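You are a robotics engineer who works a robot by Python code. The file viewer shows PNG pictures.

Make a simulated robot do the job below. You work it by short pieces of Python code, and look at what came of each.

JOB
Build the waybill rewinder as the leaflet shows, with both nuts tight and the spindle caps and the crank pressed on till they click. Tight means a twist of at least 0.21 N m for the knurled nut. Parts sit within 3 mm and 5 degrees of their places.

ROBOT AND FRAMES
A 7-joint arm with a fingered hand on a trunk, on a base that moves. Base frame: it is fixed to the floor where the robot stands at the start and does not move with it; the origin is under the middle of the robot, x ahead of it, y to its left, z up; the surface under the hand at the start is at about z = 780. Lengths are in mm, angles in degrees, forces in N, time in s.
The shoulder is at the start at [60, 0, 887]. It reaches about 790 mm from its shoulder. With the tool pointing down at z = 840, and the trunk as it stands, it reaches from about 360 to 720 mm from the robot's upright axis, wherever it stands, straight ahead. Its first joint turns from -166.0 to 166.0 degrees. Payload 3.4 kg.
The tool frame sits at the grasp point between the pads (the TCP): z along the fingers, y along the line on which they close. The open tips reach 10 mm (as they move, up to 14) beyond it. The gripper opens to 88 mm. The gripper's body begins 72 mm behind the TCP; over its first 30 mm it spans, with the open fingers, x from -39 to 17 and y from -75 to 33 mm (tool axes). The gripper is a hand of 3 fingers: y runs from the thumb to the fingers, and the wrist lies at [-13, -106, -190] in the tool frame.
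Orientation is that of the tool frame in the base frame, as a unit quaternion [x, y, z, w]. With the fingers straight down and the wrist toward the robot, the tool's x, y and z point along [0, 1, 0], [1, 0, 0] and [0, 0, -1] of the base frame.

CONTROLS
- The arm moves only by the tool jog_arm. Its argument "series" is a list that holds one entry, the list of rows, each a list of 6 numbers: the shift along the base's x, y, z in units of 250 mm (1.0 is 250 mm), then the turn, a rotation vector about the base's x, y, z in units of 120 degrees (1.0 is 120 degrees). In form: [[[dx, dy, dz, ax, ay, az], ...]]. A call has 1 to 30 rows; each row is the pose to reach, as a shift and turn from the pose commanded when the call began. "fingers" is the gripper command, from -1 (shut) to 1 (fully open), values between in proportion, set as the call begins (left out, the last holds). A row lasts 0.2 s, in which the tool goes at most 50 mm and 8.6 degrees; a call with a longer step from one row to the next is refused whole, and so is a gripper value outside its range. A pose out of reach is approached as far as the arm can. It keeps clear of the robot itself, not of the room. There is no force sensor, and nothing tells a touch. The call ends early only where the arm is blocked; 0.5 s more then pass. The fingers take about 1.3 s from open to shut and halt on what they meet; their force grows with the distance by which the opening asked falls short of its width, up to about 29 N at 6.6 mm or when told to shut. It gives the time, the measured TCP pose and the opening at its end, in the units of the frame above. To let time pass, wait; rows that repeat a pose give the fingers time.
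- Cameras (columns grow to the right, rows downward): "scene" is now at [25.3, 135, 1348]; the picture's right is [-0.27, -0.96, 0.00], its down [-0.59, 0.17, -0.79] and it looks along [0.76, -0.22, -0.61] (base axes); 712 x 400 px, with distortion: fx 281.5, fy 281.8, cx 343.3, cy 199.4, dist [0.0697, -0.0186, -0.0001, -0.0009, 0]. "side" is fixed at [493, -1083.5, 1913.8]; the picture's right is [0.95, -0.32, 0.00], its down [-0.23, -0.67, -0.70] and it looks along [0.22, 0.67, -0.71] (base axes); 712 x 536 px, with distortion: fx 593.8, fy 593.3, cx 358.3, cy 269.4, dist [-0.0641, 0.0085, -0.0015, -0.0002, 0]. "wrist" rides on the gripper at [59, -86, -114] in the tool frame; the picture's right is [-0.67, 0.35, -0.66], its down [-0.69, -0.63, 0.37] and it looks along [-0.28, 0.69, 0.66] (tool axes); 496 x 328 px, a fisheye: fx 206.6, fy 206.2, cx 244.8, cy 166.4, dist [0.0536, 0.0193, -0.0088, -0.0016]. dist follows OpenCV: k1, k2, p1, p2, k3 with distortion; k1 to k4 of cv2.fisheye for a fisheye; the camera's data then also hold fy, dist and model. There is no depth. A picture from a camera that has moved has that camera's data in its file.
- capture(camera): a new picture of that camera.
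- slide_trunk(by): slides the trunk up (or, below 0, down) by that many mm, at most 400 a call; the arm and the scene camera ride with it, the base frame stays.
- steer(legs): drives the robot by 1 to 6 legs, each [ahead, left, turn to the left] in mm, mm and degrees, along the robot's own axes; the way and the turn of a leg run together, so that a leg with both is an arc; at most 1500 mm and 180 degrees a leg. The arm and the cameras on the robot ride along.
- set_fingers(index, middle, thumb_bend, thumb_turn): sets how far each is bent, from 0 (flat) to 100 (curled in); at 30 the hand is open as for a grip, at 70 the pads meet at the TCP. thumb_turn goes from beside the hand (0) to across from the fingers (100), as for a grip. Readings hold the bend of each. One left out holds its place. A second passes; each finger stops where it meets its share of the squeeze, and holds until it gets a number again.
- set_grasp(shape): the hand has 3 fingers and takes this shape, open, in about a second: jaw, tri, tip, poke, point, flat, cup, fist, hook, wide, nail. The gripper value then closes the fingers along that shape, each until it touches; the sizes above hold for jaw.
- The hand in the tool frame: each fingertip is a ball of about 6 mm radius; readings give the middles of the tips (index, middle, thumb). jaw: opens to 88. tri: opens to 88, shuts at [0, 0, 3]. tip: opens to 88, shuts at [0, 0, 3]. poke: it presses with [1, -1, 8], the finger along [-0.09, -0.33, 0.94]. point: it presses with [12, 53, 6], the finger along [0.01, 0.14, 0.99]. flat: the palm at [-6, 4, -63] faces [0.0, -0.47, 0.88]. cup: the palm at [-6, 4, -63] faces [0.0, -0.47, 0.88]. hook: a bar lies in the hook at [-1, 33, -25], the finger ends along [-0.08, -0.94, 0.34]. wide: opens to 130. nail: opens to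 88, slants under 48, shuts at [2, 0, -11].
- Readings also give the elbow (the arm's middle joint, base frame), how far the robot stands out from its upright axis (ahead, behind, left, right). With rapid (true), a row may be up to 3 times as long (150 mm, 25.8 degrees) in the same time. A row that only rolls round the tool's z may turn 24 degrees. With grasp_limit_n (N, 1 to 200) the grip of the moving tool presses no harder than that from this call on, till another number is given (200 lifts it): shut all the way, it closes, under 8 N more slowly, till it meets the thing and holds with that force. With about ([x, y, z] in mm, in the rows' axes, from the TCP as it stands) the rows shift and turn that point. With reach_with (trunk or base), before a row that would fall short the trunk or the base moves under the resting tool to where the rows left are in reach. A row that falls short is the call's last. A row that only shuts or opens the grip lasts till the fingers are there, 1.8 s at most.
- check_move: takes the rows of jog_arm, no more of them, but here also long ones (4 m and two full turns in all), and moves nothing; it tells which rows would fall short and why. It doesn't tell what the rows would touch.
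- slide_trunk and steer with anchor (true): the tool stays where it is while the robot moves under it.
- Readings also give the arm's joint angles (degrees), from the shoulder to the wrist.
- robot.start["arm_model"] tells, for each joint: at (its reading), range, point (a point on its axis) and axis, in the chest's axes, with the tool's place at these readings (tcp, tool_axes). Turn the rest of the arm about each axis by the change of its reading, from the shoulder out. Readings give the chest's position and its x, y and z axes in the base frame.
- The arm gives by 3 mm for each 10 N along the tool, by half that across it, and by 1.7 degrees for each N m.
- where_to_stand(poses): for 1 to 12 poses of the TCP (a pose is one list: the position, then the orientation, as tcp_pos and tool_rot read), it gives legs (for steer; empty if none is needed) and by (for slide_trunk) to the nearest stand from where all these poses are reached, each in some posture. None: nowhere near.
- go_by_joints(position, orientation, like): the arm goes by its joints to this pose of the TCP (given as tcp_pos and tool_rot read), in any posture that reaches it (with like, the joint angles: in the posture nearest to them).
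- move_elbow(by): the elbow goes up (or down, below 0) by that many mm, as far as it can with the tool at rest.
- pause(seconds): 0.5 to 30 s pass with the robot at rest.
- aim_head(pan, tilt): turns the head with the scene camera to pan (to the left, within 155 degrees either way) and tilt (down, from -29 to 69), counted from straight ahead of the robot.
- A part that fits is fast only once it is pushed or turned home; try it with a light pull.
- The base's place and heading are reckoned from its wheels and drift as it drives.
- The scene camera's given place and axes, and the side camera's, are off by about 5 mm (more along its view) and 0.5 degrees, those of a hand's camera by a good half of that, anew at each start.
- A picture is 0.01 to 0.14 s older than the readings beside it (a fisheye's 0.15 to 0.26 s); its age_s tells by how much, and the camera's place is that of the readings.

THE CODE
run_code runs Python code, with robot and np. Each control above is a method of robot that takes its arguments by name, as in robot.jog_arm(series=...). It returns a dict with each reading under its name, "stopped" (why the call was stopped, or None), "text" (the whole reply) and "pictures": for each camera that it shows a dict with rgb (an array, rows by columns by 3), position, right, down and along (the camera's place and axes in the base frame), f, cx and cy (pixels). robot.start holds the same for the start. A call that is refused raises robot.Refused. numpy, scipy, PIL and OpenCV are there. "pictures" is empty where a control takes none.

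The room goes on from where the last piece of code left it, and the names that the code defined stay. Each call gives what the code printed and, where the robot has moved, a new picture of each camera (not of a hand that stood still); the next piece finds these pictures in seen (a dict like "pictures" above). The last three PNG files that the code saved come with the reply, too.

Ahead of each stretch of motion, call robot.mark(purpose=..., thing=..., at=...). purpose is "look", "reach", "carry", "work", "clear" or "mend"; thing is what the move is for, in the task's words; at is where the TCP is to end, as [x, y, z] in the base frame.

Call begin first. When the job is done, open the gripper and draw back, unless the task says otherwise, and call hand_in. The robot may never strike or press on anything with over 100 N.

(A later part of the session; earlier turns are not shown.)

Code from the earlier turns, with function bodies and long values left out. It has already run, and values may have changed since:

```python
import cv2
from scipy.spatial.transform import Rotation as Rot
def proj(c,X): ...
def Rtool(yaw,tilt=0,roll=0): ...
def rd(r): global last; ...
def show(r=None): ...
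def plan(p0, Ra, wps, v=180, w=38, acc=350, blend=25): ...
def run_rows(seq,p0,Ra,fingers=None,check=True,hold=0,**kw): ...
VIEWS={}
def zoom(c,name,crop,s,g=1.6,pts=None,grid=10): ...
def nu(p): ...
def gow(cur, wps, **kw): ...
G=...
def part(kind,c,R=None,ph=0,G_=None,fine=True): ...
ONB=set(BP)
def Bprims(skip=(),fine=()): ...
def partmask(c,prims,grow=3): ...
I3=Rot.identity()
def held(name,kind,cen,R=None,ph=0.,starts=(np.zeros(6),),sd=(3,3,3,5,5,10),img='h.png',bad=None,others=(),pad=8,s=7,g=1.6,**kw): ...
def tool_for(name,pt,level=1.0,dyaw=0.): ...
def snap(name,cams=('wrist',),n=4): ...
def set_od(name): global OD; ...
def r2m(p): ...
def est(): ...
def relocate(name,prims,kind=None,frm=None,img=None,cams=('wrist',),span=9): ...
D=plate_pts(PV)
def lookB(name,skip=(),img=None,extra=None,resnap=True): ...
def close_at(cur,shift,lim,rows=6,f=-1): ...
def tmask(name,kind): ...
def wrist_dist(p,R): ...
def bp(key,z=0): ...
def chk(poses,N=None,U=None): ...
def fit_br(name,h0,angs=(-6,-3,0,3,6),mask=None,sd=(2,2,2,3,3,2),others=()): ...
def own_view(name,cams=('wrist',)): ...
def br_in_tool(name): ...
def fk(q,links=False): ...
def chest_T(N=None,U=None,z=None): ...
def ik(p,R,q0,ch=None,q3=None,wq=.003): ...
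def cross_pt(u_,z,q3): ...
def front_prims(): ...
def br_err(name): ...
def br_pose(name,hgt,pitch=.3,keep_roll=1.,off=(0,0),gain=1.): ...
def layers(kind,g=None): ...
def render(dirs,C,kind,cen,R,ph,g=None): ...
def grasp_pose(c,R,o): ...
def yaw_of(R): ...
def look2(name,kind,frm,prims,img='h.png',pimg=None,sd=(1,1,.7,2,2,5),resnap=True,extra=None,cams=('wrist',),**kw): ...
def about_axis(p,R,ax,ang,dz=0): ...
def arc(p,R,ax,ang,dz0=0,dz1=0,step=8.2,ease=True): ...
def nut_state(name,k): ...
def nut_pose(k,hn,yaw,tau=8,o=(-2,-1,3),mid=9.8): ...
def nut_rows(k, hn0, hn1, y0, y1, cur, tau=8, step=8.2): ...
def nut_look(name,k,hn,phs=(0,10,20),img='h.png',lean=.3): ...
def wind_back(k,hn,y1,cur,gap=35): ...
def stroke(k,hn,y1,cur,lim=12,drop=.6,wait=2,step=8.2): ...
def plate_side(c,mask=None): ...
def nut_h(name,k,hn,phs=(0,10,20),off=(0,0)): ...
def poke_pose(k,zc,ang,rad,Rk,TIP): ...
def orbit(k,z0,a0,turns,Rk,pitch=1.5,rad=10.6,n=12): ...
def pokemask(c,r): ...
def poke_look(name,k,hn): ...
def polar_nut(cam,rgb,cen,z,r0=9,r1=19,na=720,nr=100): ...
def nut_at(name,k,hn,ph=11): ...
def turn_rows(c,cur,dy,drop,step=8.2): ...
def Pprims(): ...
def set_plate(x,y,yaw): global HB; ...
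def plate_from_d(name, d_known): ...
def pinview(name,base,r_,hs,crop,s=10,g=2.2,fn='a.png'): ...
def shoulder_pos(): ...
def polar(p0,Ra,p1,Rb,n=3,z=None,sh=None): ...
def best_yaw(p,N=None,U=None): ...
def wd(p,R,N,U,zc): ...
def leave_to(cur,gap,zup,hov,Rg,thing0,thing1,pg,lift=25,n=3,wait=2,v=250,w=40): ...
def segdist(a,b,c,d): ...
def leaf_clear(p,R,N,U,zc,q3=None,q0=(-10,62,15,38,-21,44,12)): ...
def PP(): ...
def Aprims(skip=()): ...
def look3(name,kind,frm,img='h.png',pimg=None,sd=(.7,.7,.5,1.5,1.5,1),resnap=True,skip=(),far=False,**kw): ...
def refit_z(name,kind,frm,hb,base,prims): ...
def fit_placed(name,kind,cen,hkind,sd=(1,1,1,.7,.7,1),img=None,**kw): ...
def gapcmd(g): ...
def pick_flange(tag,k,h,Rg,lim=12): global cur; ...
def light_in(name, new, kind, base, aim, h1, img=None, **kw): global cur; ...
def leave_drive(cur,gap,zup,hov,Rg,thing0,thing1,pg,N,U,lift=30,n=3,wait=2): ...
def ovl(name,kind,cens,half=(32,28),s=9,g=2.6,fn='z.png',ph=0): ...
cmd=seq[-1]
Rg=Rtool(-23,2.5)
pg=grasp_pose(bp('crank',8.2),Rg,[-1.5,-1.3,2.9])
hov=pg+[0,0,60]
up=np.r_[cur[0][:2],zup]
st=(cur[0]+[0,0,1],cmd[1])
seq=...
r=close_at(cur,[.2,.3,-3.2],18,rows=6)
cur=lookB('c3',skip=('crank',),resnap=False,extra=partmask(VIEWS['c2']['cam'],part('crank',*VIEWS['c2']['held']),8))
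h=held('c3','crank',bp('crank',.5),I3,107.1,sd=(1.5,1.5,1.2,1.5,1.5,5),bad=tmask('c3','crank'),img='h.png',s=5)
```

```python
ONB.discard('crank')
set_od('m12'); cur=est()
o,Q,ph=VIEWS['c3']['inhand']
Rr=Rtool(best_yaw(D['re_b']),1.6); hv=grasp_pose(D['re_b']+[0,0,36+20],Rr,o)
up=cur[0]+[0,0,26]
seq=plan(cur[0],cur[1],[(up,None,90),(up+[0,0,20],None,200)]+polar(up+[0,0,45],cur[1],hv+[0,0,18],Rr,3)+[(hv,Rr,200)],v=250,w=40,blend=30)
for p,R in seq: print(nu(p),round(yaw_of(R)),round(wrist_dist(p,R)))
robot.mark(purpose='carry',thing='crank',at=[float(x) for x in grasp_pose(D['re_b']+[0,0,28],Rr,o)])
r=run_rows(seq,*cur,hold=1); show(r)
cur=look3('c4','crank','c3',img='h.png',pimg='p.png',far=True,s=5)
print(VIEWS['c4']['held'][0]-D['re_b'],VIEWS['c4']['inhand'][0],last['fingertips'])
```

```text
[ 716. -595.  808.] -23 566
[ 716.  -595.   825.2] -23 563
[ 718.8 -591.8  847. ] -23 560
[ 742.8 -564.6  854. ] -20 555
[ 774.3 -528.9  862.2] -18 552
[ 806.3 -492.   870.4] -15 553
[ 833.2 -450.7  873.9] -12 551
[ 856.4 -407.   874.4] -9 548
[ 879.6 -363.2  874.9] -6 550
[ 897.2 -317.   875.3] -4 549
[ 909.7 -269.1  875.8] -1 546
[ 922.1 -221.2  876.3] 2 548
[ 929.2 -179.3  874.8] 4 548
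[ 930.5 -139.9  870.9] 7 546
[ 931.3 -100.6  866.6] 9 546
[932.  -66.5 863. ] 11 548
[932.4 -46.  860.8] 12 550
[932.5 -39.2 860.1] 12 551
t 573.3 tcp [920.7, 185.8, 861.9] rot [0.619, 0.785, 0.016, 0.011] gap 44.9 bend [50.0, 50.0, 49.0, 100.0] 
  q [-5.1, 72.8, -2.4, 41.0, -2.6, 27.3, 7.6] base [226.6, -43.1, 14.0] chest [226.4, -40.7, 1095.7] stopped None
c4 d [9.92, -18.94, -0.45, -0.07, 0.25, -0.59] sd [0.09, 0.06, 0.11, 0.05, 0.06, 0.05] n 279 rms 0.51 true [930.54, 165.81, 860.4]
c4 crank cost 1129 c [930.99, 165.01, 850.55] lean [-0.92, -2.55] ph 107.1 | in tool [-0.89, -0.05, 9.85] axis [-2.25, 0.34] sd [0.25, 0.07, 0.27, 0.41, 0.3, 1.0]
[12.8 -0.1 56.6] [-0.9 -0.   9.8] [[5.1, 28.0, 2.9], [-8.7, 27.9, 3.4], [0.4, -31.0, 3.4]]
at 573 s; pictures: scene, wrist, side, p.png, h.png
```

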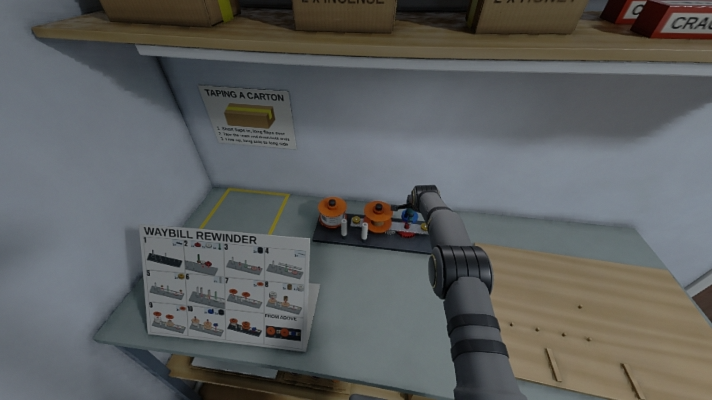

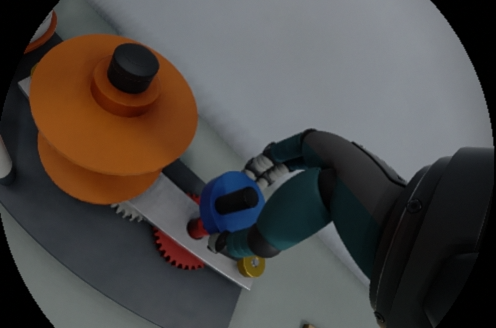

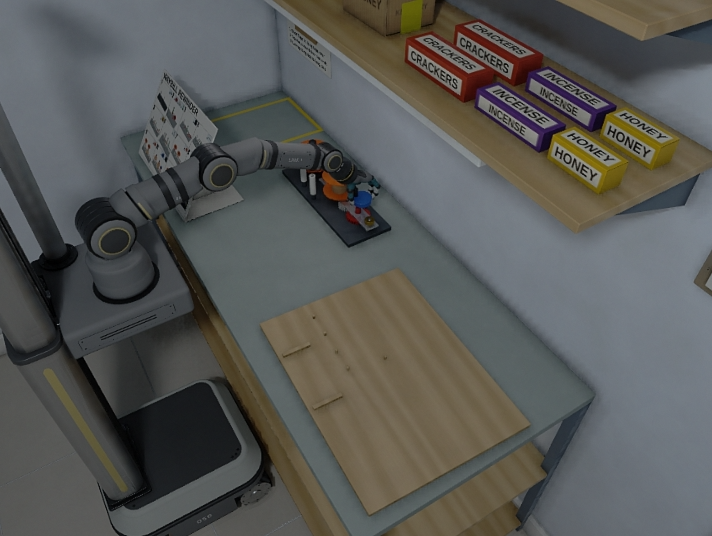

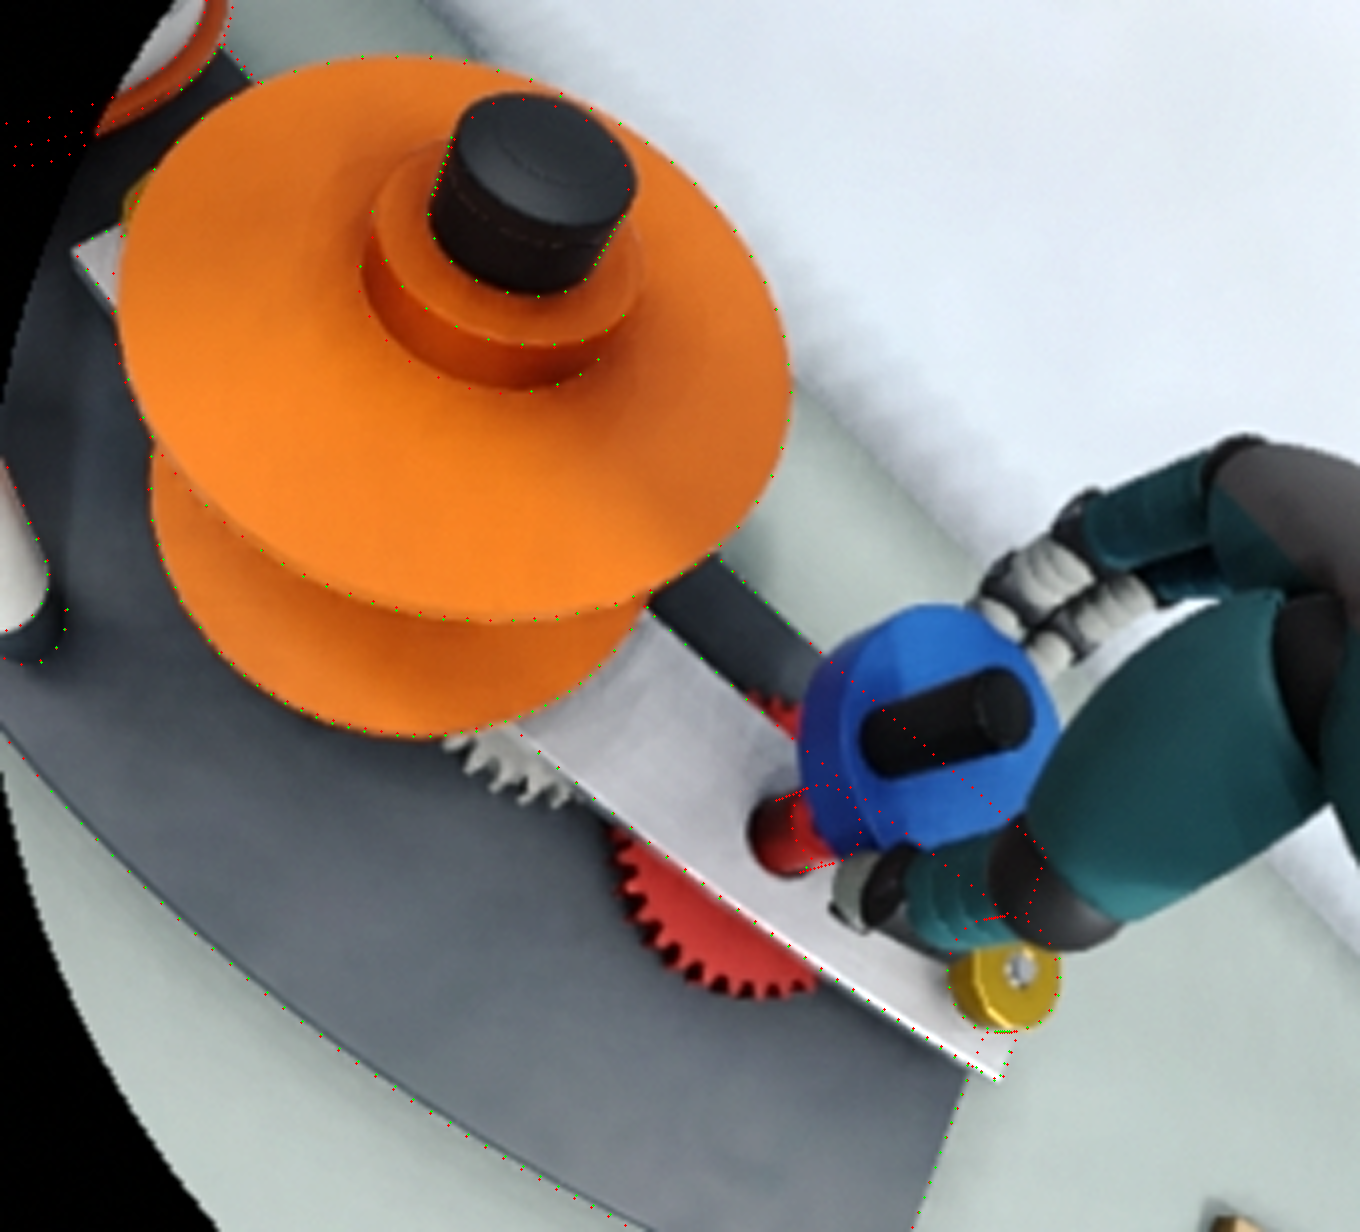

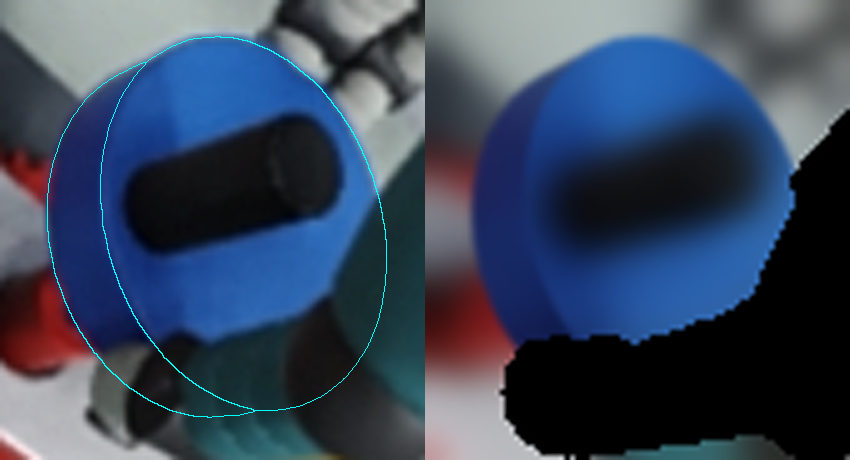

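```python
from scipy.optimize import least_squares
def crank_edges(name,cen,R,ph,band=2.6,S=6):
    v=VIEWS[name]; c=v['cam']; rgb=v['wrist']['rgb'].astype(np.float32)
    lin=(rgb/255)**2.2
    uv=proj(c,np.array([cen]))[0]; x0,y0=int(uv[0])-50,int(uv[1])-55
    crop=lin[y0:y0+105,x0:x0+110]; up_=cv2.resize(crop,None,fx=S,fy=S,interpolation=cv2.INTER_CUBIC)
    return up_,x0,y0
def hulls(c,cen,R,ph,g=None):
    g=g or G; th=np.linspace(0,2*np.pi,90,endpoint=False); M=R.as_matrix()
    def H(o,r,z0,z1):
        P=np.vstack([np.c_[o[0]+r*np.cos(th),o[1]+r*np.sin(th),z+0*th] for z in(z0,z1)]); uv=proj(c,cen+P@M.T)
        idx=cv2.convexHull(uv.astype(np.float32),returnPoints=False)[:,0]; return uv[idx]
    ko=g['kn_o']*np.array([np.cos(np.radians(ph)),np.sin(np.radians(ph))])
    top=proj(c,cen+np.c_[g['cr_R']*np.cos(th),g['cr_R']*np.sin(th),g['cr_h']+0*th]@M.T)
    return H((0,0),g['cr_R'],0,g['cr_h']),H(ko,g['kn_r'],g['cr_h'],g['kn_h']),top
def sdist(poly,pts):
    e=np.roll(poly,-1,0)-poly; n=np.c_[e[:,1],-e[:,0]]/np.linalg.norm(e,axis=1)[:,None]
    if np.mean(((poly.mean(0)-poly)*n).sum(1))>0: n=-n
    return ((pts[:,None,:]-poly[None])*n[None]).sum(2).max(1)
def samp(poly,step=1.):
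    P=np.vstack([poly,poly[:1]]); s=np.r_[0,np.cumsum(np.linalg.norm(np.diff(P,axis=0),axis=1))]; t=np.arange(0,s[-1],step)
    f=lambda t:np.c_[np.interp(t%s[-1],s,P[:,0]),np.interp(t%s[-1],s,P[:,1])]
    p=f(t); d=f(t+.7)-f(t-.7); n=np.c_[d[:,1],-d[:,0]]; n/=np.linalg.norm(n,axis=1)[:,None]
    if np.mean(((poly.mean(0)-p)*n).sum(1))>0: n=-n
    return p,n
from scipy.ndimage import map_coordinates
def edge_pts(rgb,p,n,rng,inside,outside=None):
    ts=np.arange(-rng-1.5,rng+1.51,.1); out=[]
    for a,b in zip(p,n):
        q=a+ts[:,None]*b; pr=np.stack([map_coordinates(rgb[...,k],[q[:,1],q[:,0]],order=1) for k in range(3)],1)
        g=np.linalg.norm(pr[8:]-pr[:-8],axis=1); tc=ts[4:-4]; g=np.where(np.abs(tc)<=rng,g,0); i=np.argmax(g)
        if g[i]<6 or abs(tc[i])>rng-.15: continue
        f=lambda t:np.array([np.interp(t,ts,pr[:,k]) for k in range(3)])
        ci,co=f(tc[i]-1.5),f(tc[i]+1.5)
        if not inside(ci) or (outside and not outside(co)): continue
        d=co-ci; w=((pr-ci)@d)/(d@d); m=np.abs(ts-tc[i])<=1.5; t0=tc[i]+1.5-np.clip(w[m],0,1).sum()*.1
        out.append(a+t0*b)
    return np.array(out)
isblue=lambda c:c[2]>1.45*c[1]-2 and c[2]>c[0]+14
isdark=lambda c:max(c)<55 and c[2]<c[0]+14
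def fit_crank(name,cen,R,ph,sd=(3,3,3,4,4,8),img=None,g=None):
    v=VIEWS[name]; c=v['cam']; rgb=v['wrist']['rgb'].astype(float); bad=cv2.dilate(tmask(name,'crank').astype(np.uint8),np.ones((1,1),np.uint8))
    x=np.zeros(6); mk=lambda x:(cen+x[:3],Rot.from_rotvec(np.radians([x[3],x[4],0]))*R,ph+x[5])
    for rng in (3.5,2,1.5):
        hd,hk,top=hulls(c,*mk(x),g)
        pd_=edge_pts(rgb,*samp(hd),rng,isblue,lambda co:not isblue(co) and not (co[1]>1.3*co[0] and co[2]>1.3*co[0] and co[0]<45) and max(co)>45)
        pk=edge_pts(rgb,*samp(hk),rng,isdark,isblue)
        p,n=samp(top); m=sdist(hd,p)<-3; pt=edge_pts(rgb,p[m],n[m],min(rng,2),isblue,isblue)
        pd_=pd_[bad[np.round(pd_[:,1]).astype(int),np.round(pd_[:,0]).astype(int)]==0]
        def res(x):
            hd,hk,top=hulls(c,*mk(x),g); return np.r_[sdist(hd,pd_)/.5,sdist(hk,pk)/.5,(sdist(top,pt)/.7 if len(pt) else []),x/np.array(sd)]
        s=least_squares(res,x,loss='soft_l1',diff_step=None,x_scale=1.); x=s.x
    cc,Rr_,p_=mk(x); ax=Rr_.apply([0,0,1]); sdv=np.sqrt(np.diag(np.linalg.inv(s.jac.T@s.jac))); tp,tR=v['true']
    print(name,'n',len(pd_),len(pk),len(pt),'rms',np.sqrt(np.mean(res(x)[:-6]**2)).round(2),'c',cc.round(2).tolist(),'lean',np.degrees(ax[:2]).round(2).tolist(),'ph',round(p_,1),'in tool',tR.inv().apply(cc-tp).round(2).tolist(),np.degrees(tR.inv().apply(ax)[:2]).round(2).tolist(),'sd',sdv.round(2).tolist())
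    if img:
        hd,hk,top=hulls(c,cc,Rr_,p_,g); uv=hd.mean(0); x0,y0=int(uv[0])-48,int(uv[1])-45
        zoom(c,img,(x0,y0,x0+96,y0+90),10,1.8,pts=[(samp(hd)[0],(0,255,255)),(samp(hk)[0],(0,255,255)),(samp(top)[0],(0,255,255)),(pd_,(255,0,0)),(pk,(255,0,0))]+([(pt,(255,255,0))] if len(pt) else []))
    return cc,Rr_,p_
a=fit_crank('c1',bp('crank'),I3,107.1); a=fit_crank('c2',bp('crank'),I3,107.1,img='z2.png'); a=fit_crank('c3',*VIEWS['c3']['held'])
a=fit_crank('c4',*VIEWS['c4']['held'],img='z.png')
```

```text
c1 n 148 46 48 rms 0.4 c [826.93, -424.49, 791.19] lean [0.19, 0.3] ph 107.2 in tool [0.94, 9.55, 73.65] [0.32, 2.54] sd [0.18, 0.22, 0.36, 0.33, 0.38, 0.48]
c2 n 116 80 57 rms 0.47 c [826.74, -424.4, 791.98] lean [0.01, 0.14] ph 106.9 in tool [-1.43, -1.06, 16.46] [0.23, 2.3] sd [0.23, 0.2, 0.32, 0.19, 0.25, 0.39]
c3 n 111 78 55 rms 0.56 c [822.88, -422.13, 795.2] lean [-0.95, 0.17] ph 106.0 in tool [-1.47, -1.12, 9.55] [-0.04, 1.28] sd [0.34, 0.3, 0.45, 0.25, 0.27, 0.43]
c4 n 118 72 53 rms 0.58 c [930.2, 165.41, 851.6] lean [-1.05, -4.14] ph 103.8 in tool [-0.31, -0.7, 8.78] [-3.78, -0.15] sd [0.42, 0.08, 0.43, 0.24, 0.27, 0.38]
at 573 s; pictures: z2.png, z.png
```

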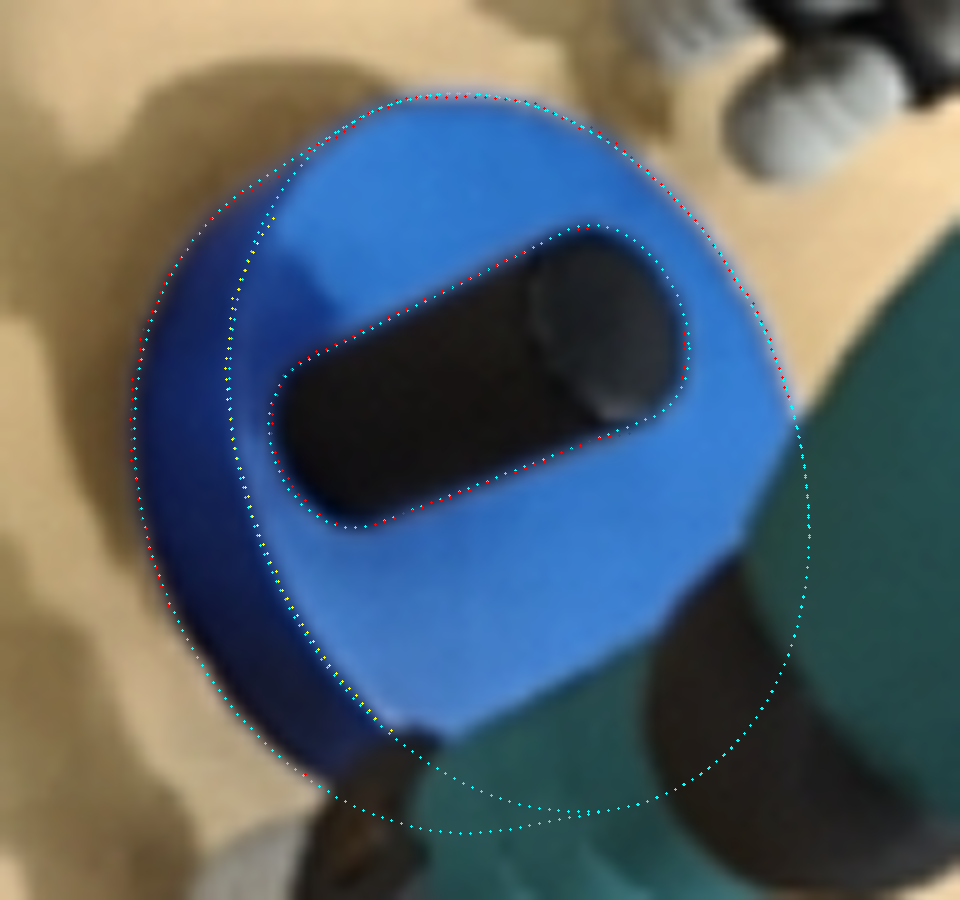

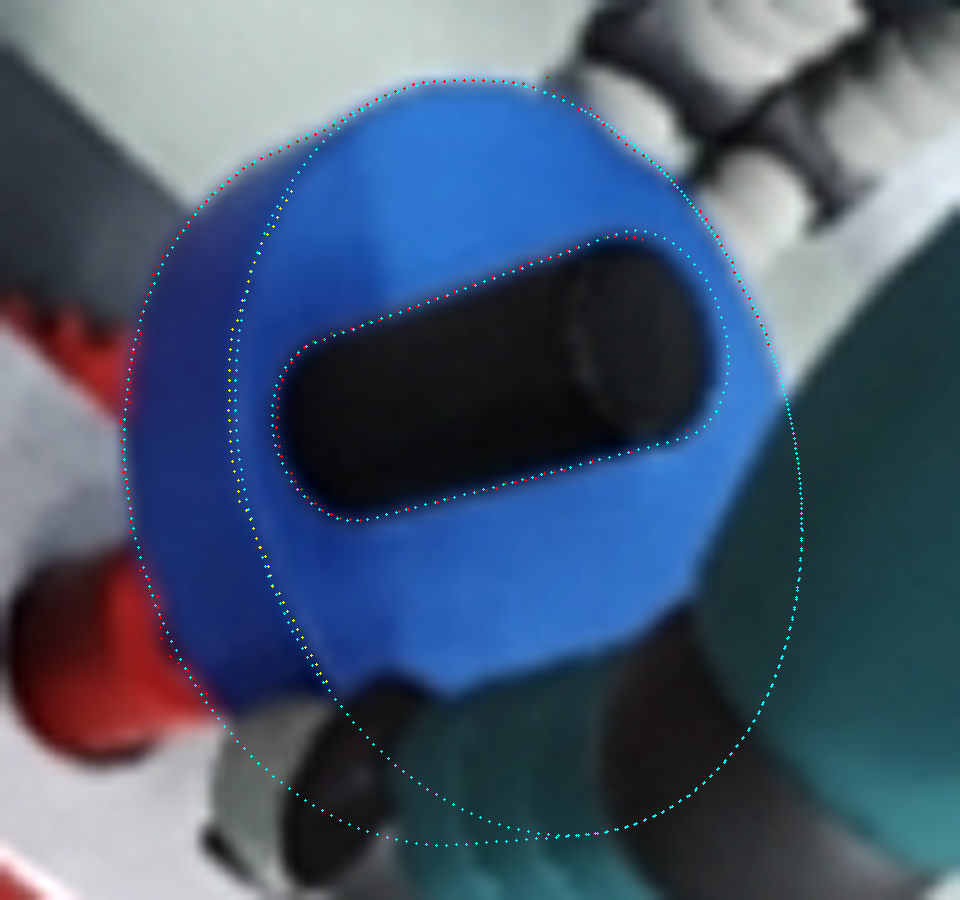

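```python
isblue=lambda c:c[2]>1.25*c[1] and c[2]>c[0]+14
isdark=lambda c:max(c)<60 and c[2]<c[0]+22
a=fit_crank('c1',bp('crank'),I3,107.1); a2=fit_crank('c2',bp('crank'),I3,107.1); a=fit_crank('c3',*VIEWS['c3']['held'])
a=fit_crank('c4',*VIEWS['c4']['held'],img='z.png')
print(VIEWS['c4']['wrist']['rgb'][200,252],VIEWS['c4']['wrist']['rgb'][200,258],VIEWS['c4']['wrist']['rgb'][200,260])
```

```text
c1 n 159 68 49 rms 0.4 c [826.95, -424.5, 791.17] lean [0.05, 0.33] ph 107.1 in tool [0.93, 9.57, 73.67] [0.3, 2.39] sd [0.13, 0.17, 0.28, 0.21, 0.3, 0.46]
c2 n 114 110 58 rms 0.48 c [826.91, -424.55, 791.76] lean [-0.06, 0.29] ph 107.1 in tool [-1.51, -0.86, 16.68] [0.34, 2.17] sd [0.17, 0.14, 0.22, 0.15, 0.2, 0.36]
c3 n 113 113 55 rms 0.56 c [823.69, -422.93, 794.08] lean [-1.43, 0.71] ph 106.5 in tool [-1.89, -0.11, 10.71] [0.27, 0.62] sd [0.17, 0.14, 0.22, 0.16, 0.2, 0.36]
c4 n 122 108 54 rms 0.64 c [931.21, 165.27, 850.61] lean [-1.72, -3.88] ph 104.4 in tool [-0.68, 0.23, 9.8] [-3.37, -0.75] sd [0.21, 0.07, 0.22, 0.21, 0.16, 0.35]
[15 17 19] [17 38 69] [ 34  71 118]
at 573 s; pictures: z.png
```

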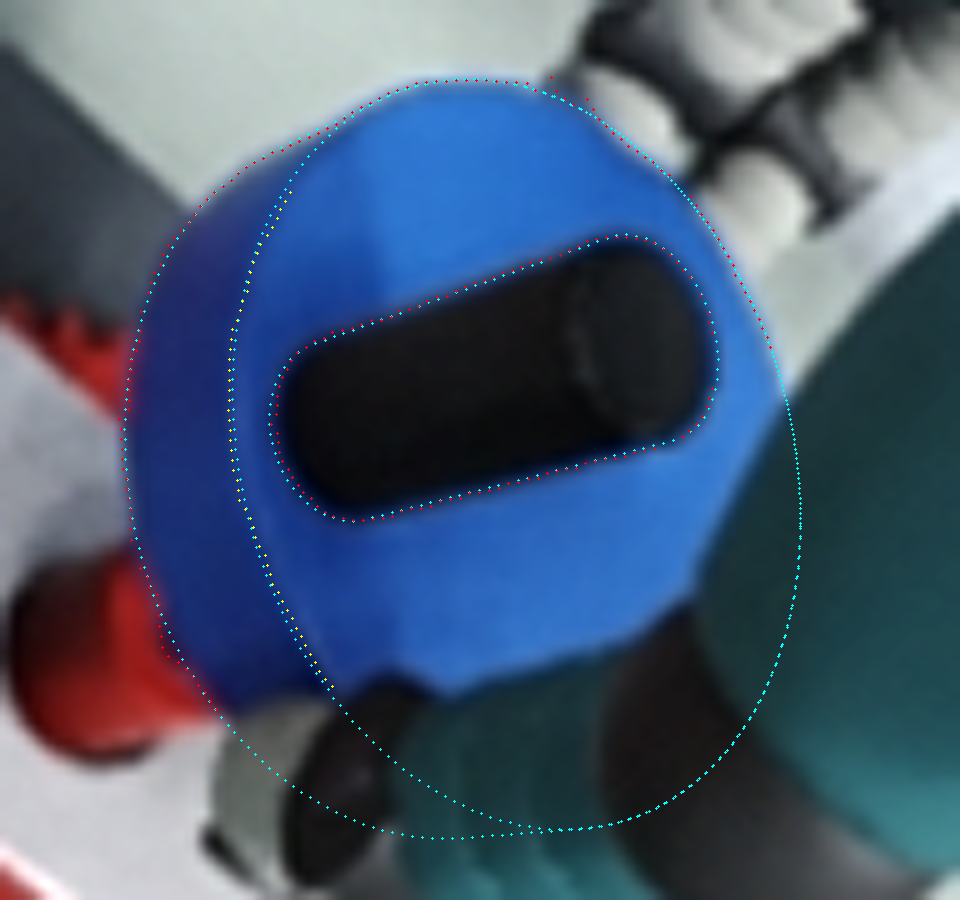

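```python
def set_held(name,fit,back=0.8):
    v=VIEWS[name]; tp,tR=v['true']; cc,R_,p_=fit
    cc=cc-back*tR.apply([-.39,.52,.76])
    v['held']=(cc,R_,p_); v['inhand']=(tR.inv().apply(cc-tp),tR.inv()*R_,p_); return cc
set_held('c4',a)
tg,Rt=tool_for('c4',D['re_b']+[0,0,40.5],level=.92)
print(tg,wrist_dist(tg,Rt),Rt.apply([0,0,1]))
r=gow(cur,[(tg+[0,0,7],Rt),(tg,Rt,30)],v=60,w=15,hold=1,blend=5)
cur=look3('c5','crank','c4',img=None,s=5,pimg='p.png')
a=fit_crank('c5',*VIEWS['c5']['held'],img='z.png'); cc=set_held('c5',a)
print(cc-D['re_b'],VIEWS['c5']['inhand'][0],last['fingertips'])
```

```text
[918.3 166.  843.6] 557.9743020639617 [ 0.  -0.1 -1. ]
rows 4 t 574.5 tcp [907.3, 186.5, 844.8] moved-asked [-1.2  0.5 -0.3] gap 44.9 q [-7.7, 73.6, -5.4, 41.7, -4.1, 29.0, 10.1]
c5 d [9.29, -21.86, 0.22, -0.0, -0.11, -0.97] sd [0.07, 0.05, 0.09, 0.04, 0.05, 0.04] n 262 rms 0.31 true [917.13, 164.52, 844.62]
c5 crank cost 1130 c [916.96, 163.54, 835.24] lean [0.66, -0.53] ph 104.35 | in tool [-0.41, -0.29, 9.42] axis [-3.74, -0.01] sd [0.24, 0.08, 0.29, 0.57, 0.3, 1.0]
c5 n 107 111 55 rms 0.6 c [917.59, 163.49, 834.79] lean [-0.03, -0.54] ph 104.5 in tool [-0.57, 0.32, 9.87] [-3.59, -0.68] sd [0.19, 0.08, 0.22, 0.21, 0.16, 0.36]
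[-1.1 -1.4 41.4] [-0.3 -0.1  9.3] [[5.1, 28.0, 2.9], [-8.7, 27.9, 3.4], [0.4, -31.0, 3.4]]
at 574 s; pictures: scene, wrist, side, p.png, z.png
```

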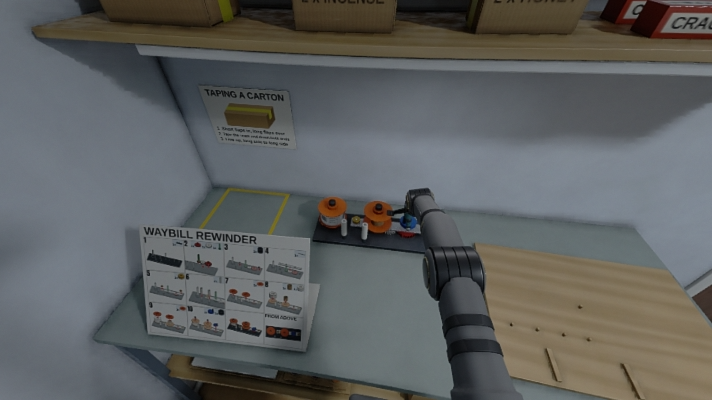

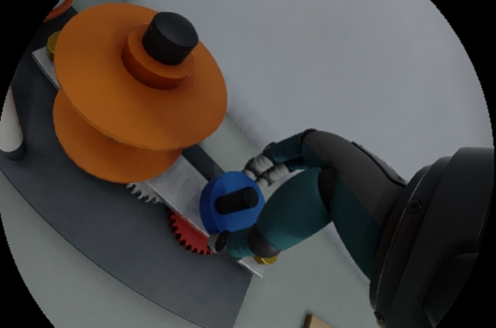

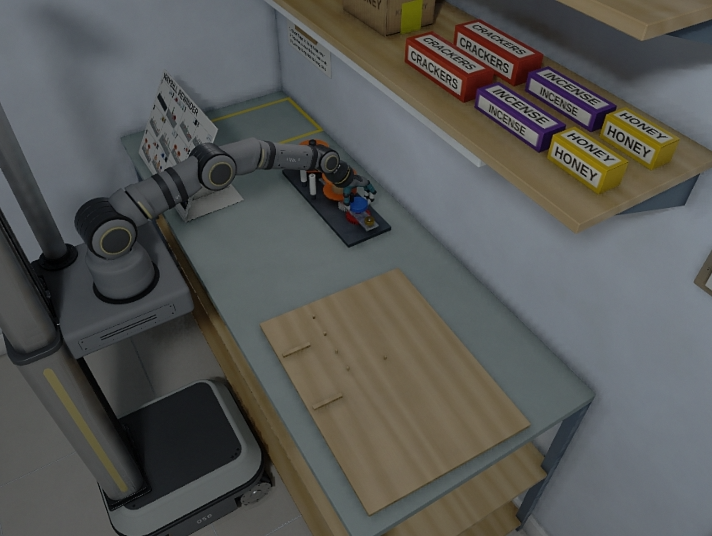

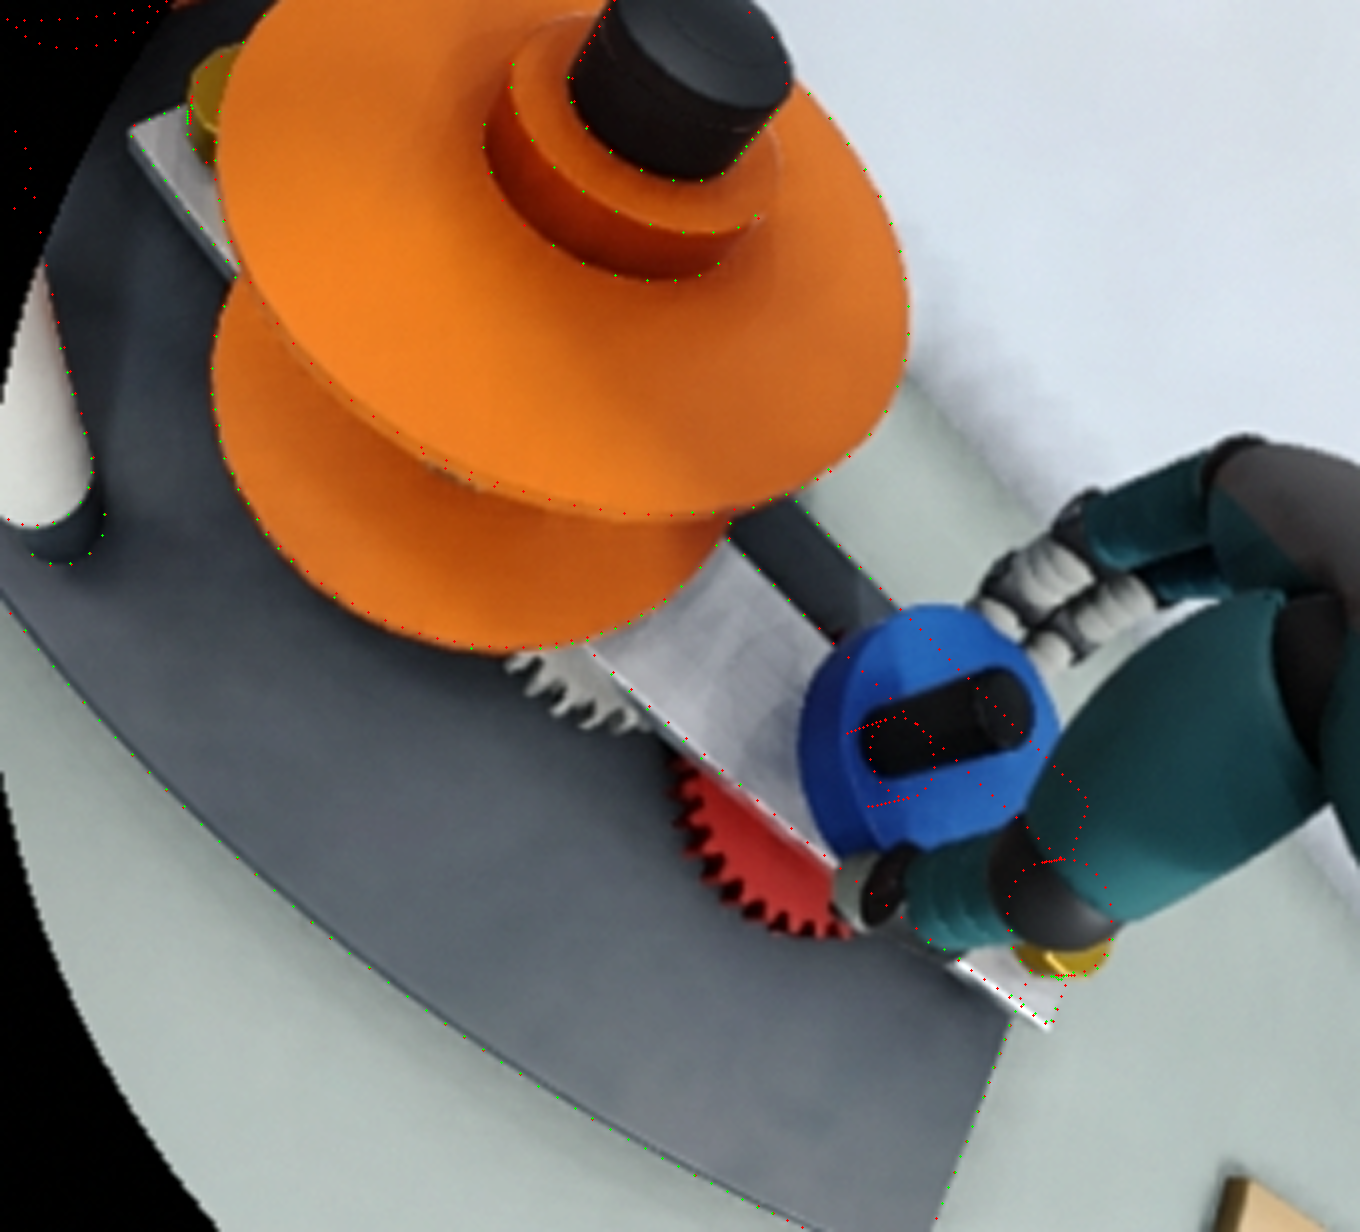

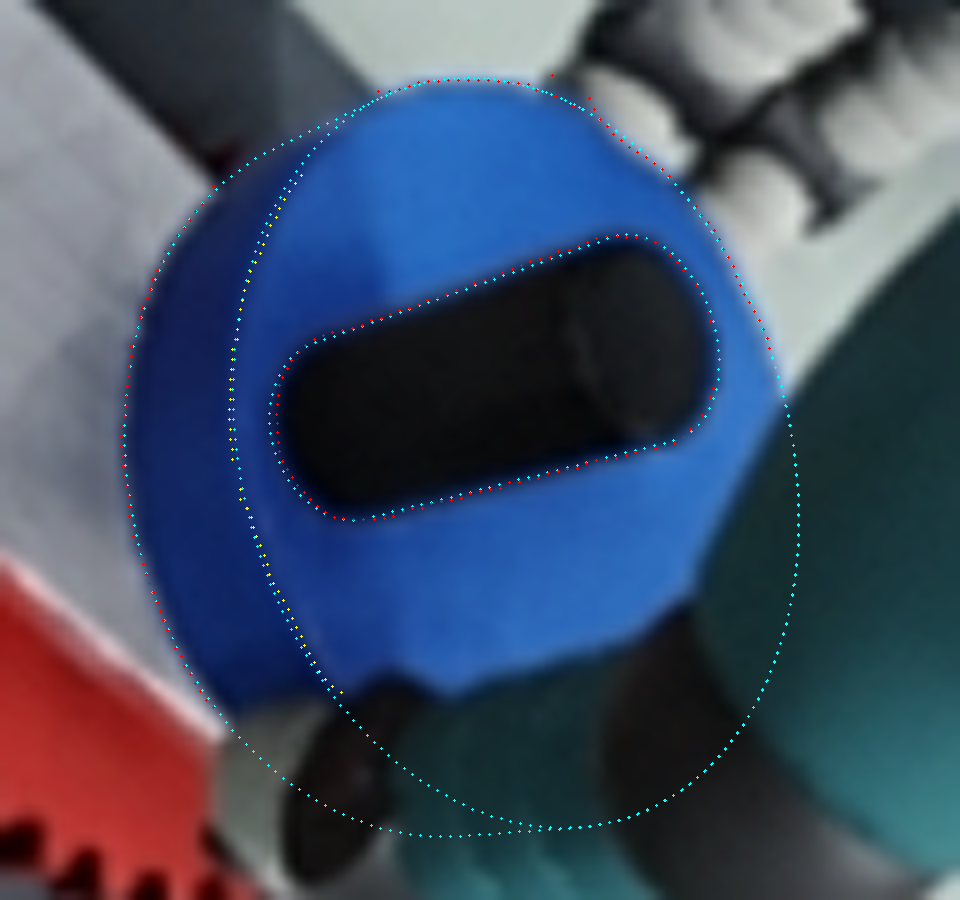

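```python
def crank_look(name,frm,img='z.png',back=.8):
    global cur
    cur=look3(name,'crank',frm,img=None,s=5); a=fit_crank(name,*VIEWS[name]['held'],img=img); cc=set_held(name,a,back)
    print('crank',cc-D['re_b'],'in tool',VIEWS[name]['inhand'][0],last['fingertips'],last['finger_gap']); return cc
t1,Rt=tool_for('c5',D['re_b']+[0,0,40.8],level=0); t2=t1+[0,0,-8]
p0=np.array(last['tcp_pos'])
seq=[(t1,Rt)]+[(t1+(t2-t1)*x,Rt) for x in (.15,.45,.75,1)]
r=run_rows(seq,*cur,hold=1); cmd=seq[-1]; print('asked',cmd[0]-cur[0],'read',np.array(r['tcp_pos'])-p0)
cc=crank_look('c6','c5'); print('short',cur[0]-cmd[0])
```

```text
asked [ 1.1  1.4 -8.6] read [ 3.5  1.  -8.2]
c6 d [9.82, -20.86, -0.54, -0.02, -0.08, -0.88] sd [0.07, 0.05, 0.09, 0.04, 0.05, 0.04] n 239 rms 0.34 true [918.27, 166.03, 835.8]
c6 crank cost 1127 c [917.84, 165.11, 826.65] lean [0.96, -0.2] ph 104.52 | in tool [-0.3, -0.53, 9.18] axis [-3.5, 0.33] sd [0.26, 0.1, 0.29, 0.52, 0.34, 1.0]
c6 n 94 116 56 rms 0.58 c [918.68, 165.02, 826.02] lean [0.11, -0.58] ph 104.7 in tool [-0.54, 0.28, 9.83] [-3.69, -0.58] sd [0.2, 0.08, 0.22, 0.21, 0.16, 0.38]
crank [-0.   0.1 32.7] in tool [-0.2 -0.1  9.2] [[5.1, 28.0, 2.9], [-8.7, 27.9, 3.4], [0.4, -31.0, 3.4]] 44.9
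short [ 0.   0.1 -0.2]
at 576 s; pictures: scene, wrist, side, z.png
```

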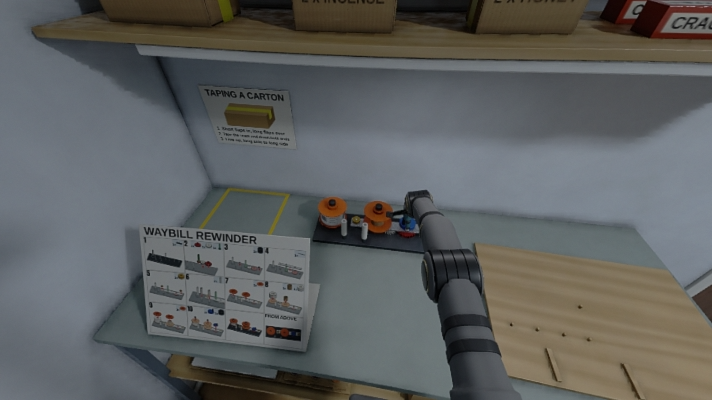

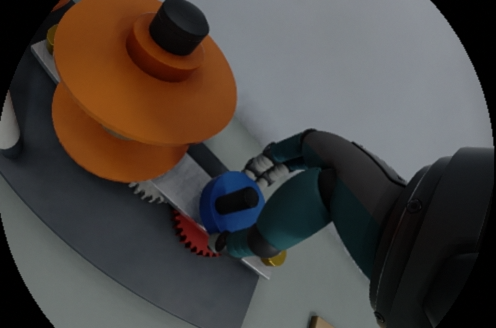

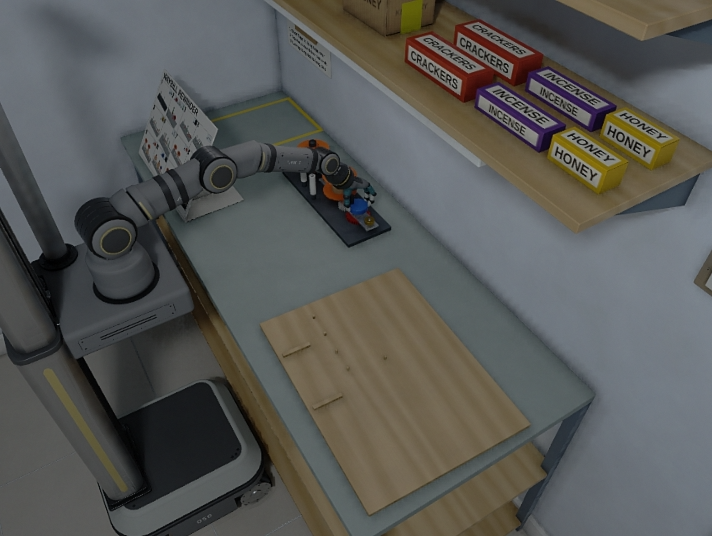

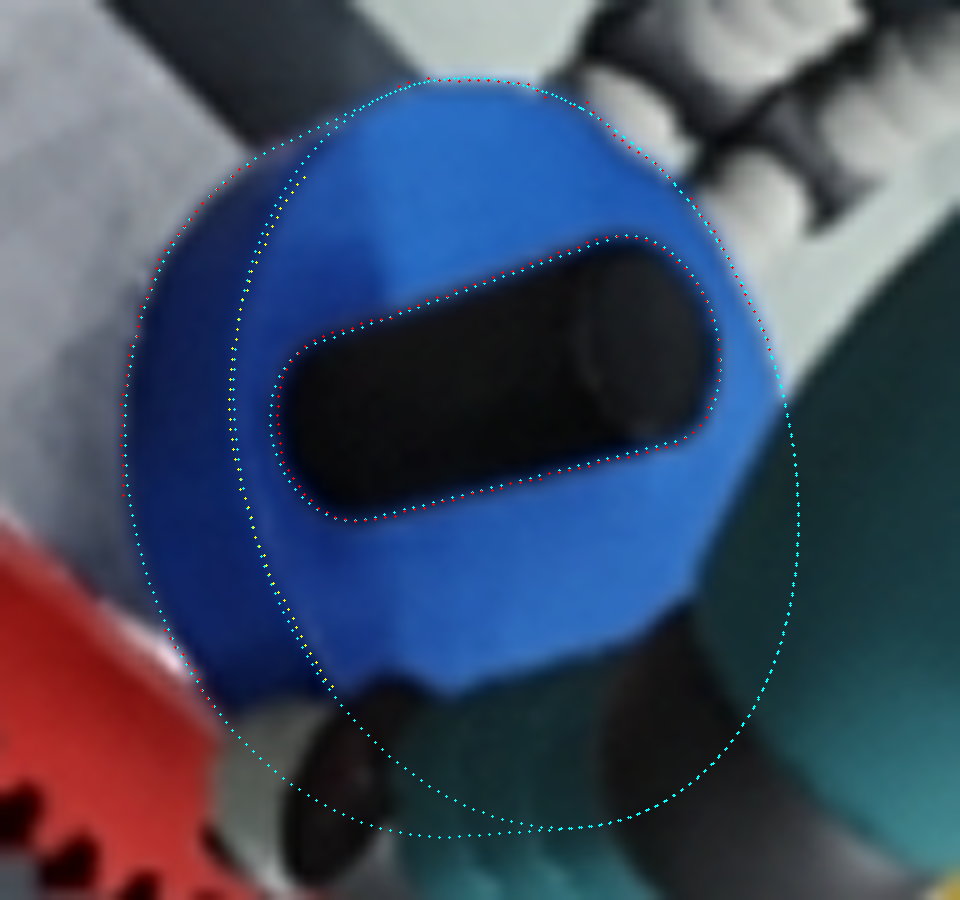

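```python
robot.mark(purpose='work',thing='crank',at=[float(x) for x in cur[0]+[0,0,-6.5]])
p0=np.array(last['tcp_pos']); c0=cmd
seq=[(cmd[0]+[0,0,-z],cmd[1]) for z in (2,4.5,6.5,7.5)]
r=run_rows(seq,*cmd,hold=1,fingers=-1,grasp_limit_n=23); cmd=seq[-1]; print('asked',cmd[0]-c0[0],'read',np.array(r['tcp_pos'])-p0)
cc=crank_look('c7','c6'); print('short',cur[0]-cmd[0])
```

```text
asked [ 0.   0.  -7.5] read [-2.   1.9 -6.5]
c7 d [9.44, -21.07, -0.12, -0.01, -0.13, -0.91] sd [0.07, 0.05, 0.09, 0.05, 0.05, 0.05] n 226 rms 0.36 true [918.2, 166.4, 830.07]
c7 crank cost 1098 c [918.39, 165.14, 820.86] lean [0.23, 0.0] ph 104.68 | in tool [-0.78, -0.03, 9.27] axis [-3.09, -0.13] sd [0.27, 0.09, 0.3, 0.65, 0.36, 1.0]
c7 n 97 116 54 rms 0.59 c [918.9, 165.06, 820.54] lean [-0.42, -0.1] ph 104.1 in tool [-0.95, 0.45, 9.6] [-3.05, -0.79] sd [0.19, 0.08, 0.21, 0.21, 0.16, 0.38]
crank [ 0.2  0.2 27.2] in tool [-0.6  0.   9. ] [[4.5, 26.9, 3.1], [-10.2, 27.6, 3.0], [0.4, -31.0, 3.4]] 42.3
short [-0.   0.5  1.6]
at 577 s; pictures: scene, wrist, side, z.png
```

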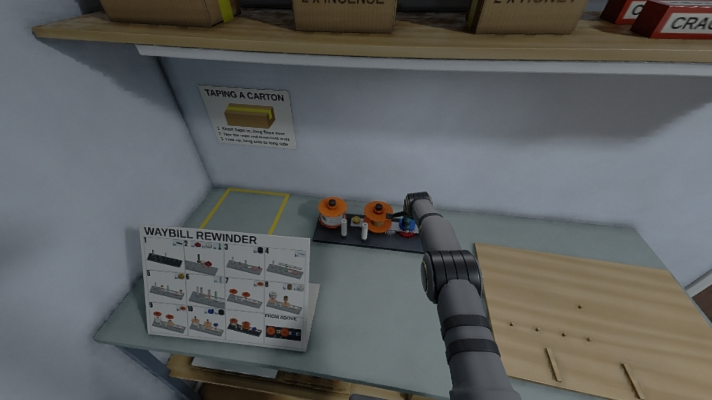

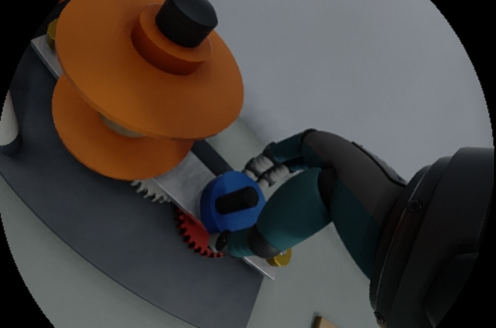

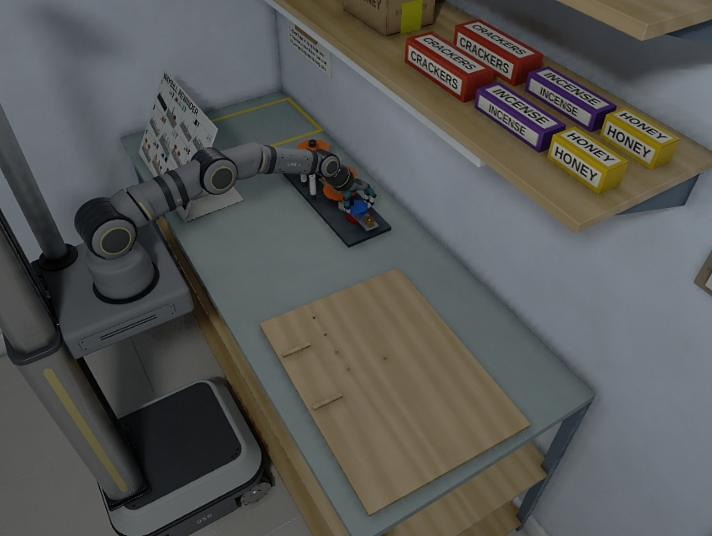

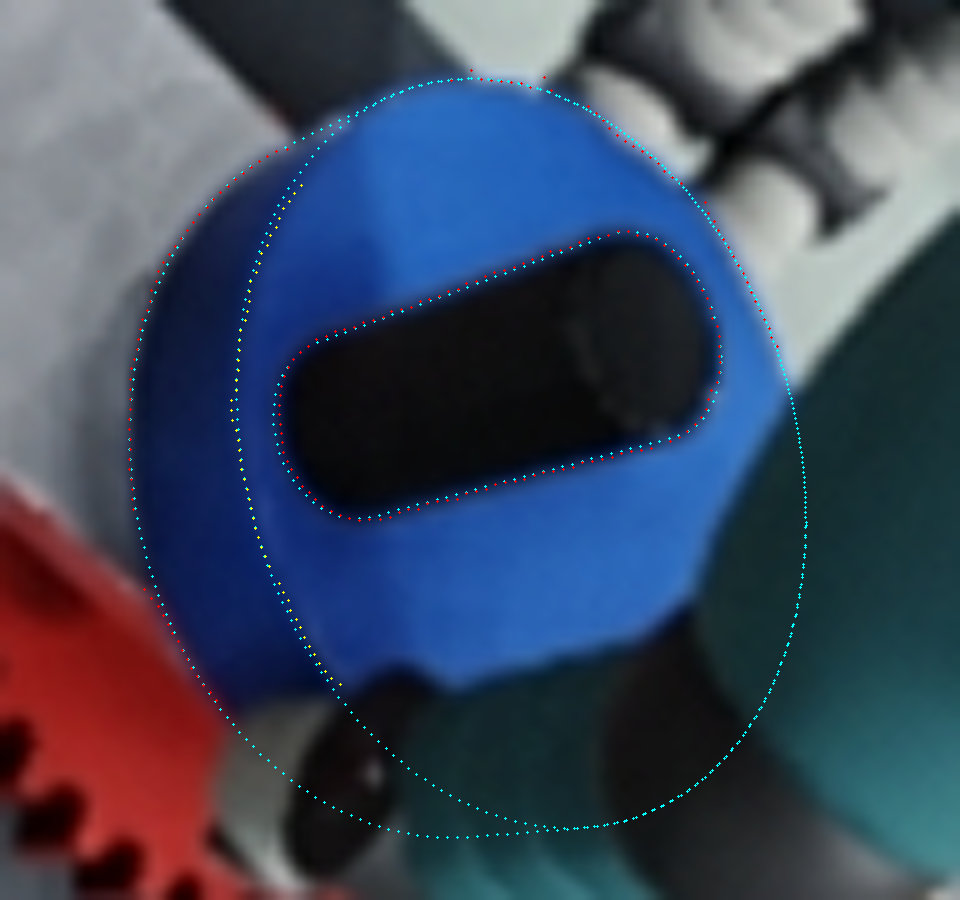

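```python
p0=np.array(last['tcp_pos']); c0=cmd
seq=[(cmd[0]+[0,0,-z],cmd[1]) for z in (2.5,5.5,8.2,10)]
r=run_rows(seq,*cmd,hold=1); cmd=seq[-1]; print('asked',cmd[0]-c0[0],'read',np.array(r['tcp_pos'])-p0)
cc=crank_look('c8','c7'); print('short',cur[0]-cmd[0])
```

```text
asked [  0.   0. -10.] read [ 0.8 -1.2 -2.1]
c8 d [9.29, -21.48, -0.55, -0.13, 0.2, -0.81] sd [0.07, 0.06, 0.1, 0.05, 0.05, 0.04] n 212 rms 0.38 true [919.03, 166.79, 827.89]
c8 crank cost 1090 c [919.57, 165.1, 819.2] lean [-0.01, -0.04] ph 104.12 | in tool [-1.31, 0.2, 8.76] axis [-3.01, -0.27] sd [0.28, 0.1, 0.3, 0.57, 0.39, 1.0]
c8 n 88 116 49 rms 0.55 c [919.36, 165.13, 819.73] lean [-0.15, 0.06] ph 104.1 in tool [-1.26, -0.01, 8.23] [-2.88, -0.38] sd [0.19, 0.08, 0.21, 0.21, 0.16, 0.39]
crank [ 0.7  0.2 26.4] in tool [-1.  -0.4  7.6] [[4.5, 26.9, 3.1], [-10.6, 26.7, 3.7], [0.4, -31.0, 3.4]] 42.3
short [0.8 0.9 9.4]
at 578 s; pictures: scene, wrist, side, z.png
```

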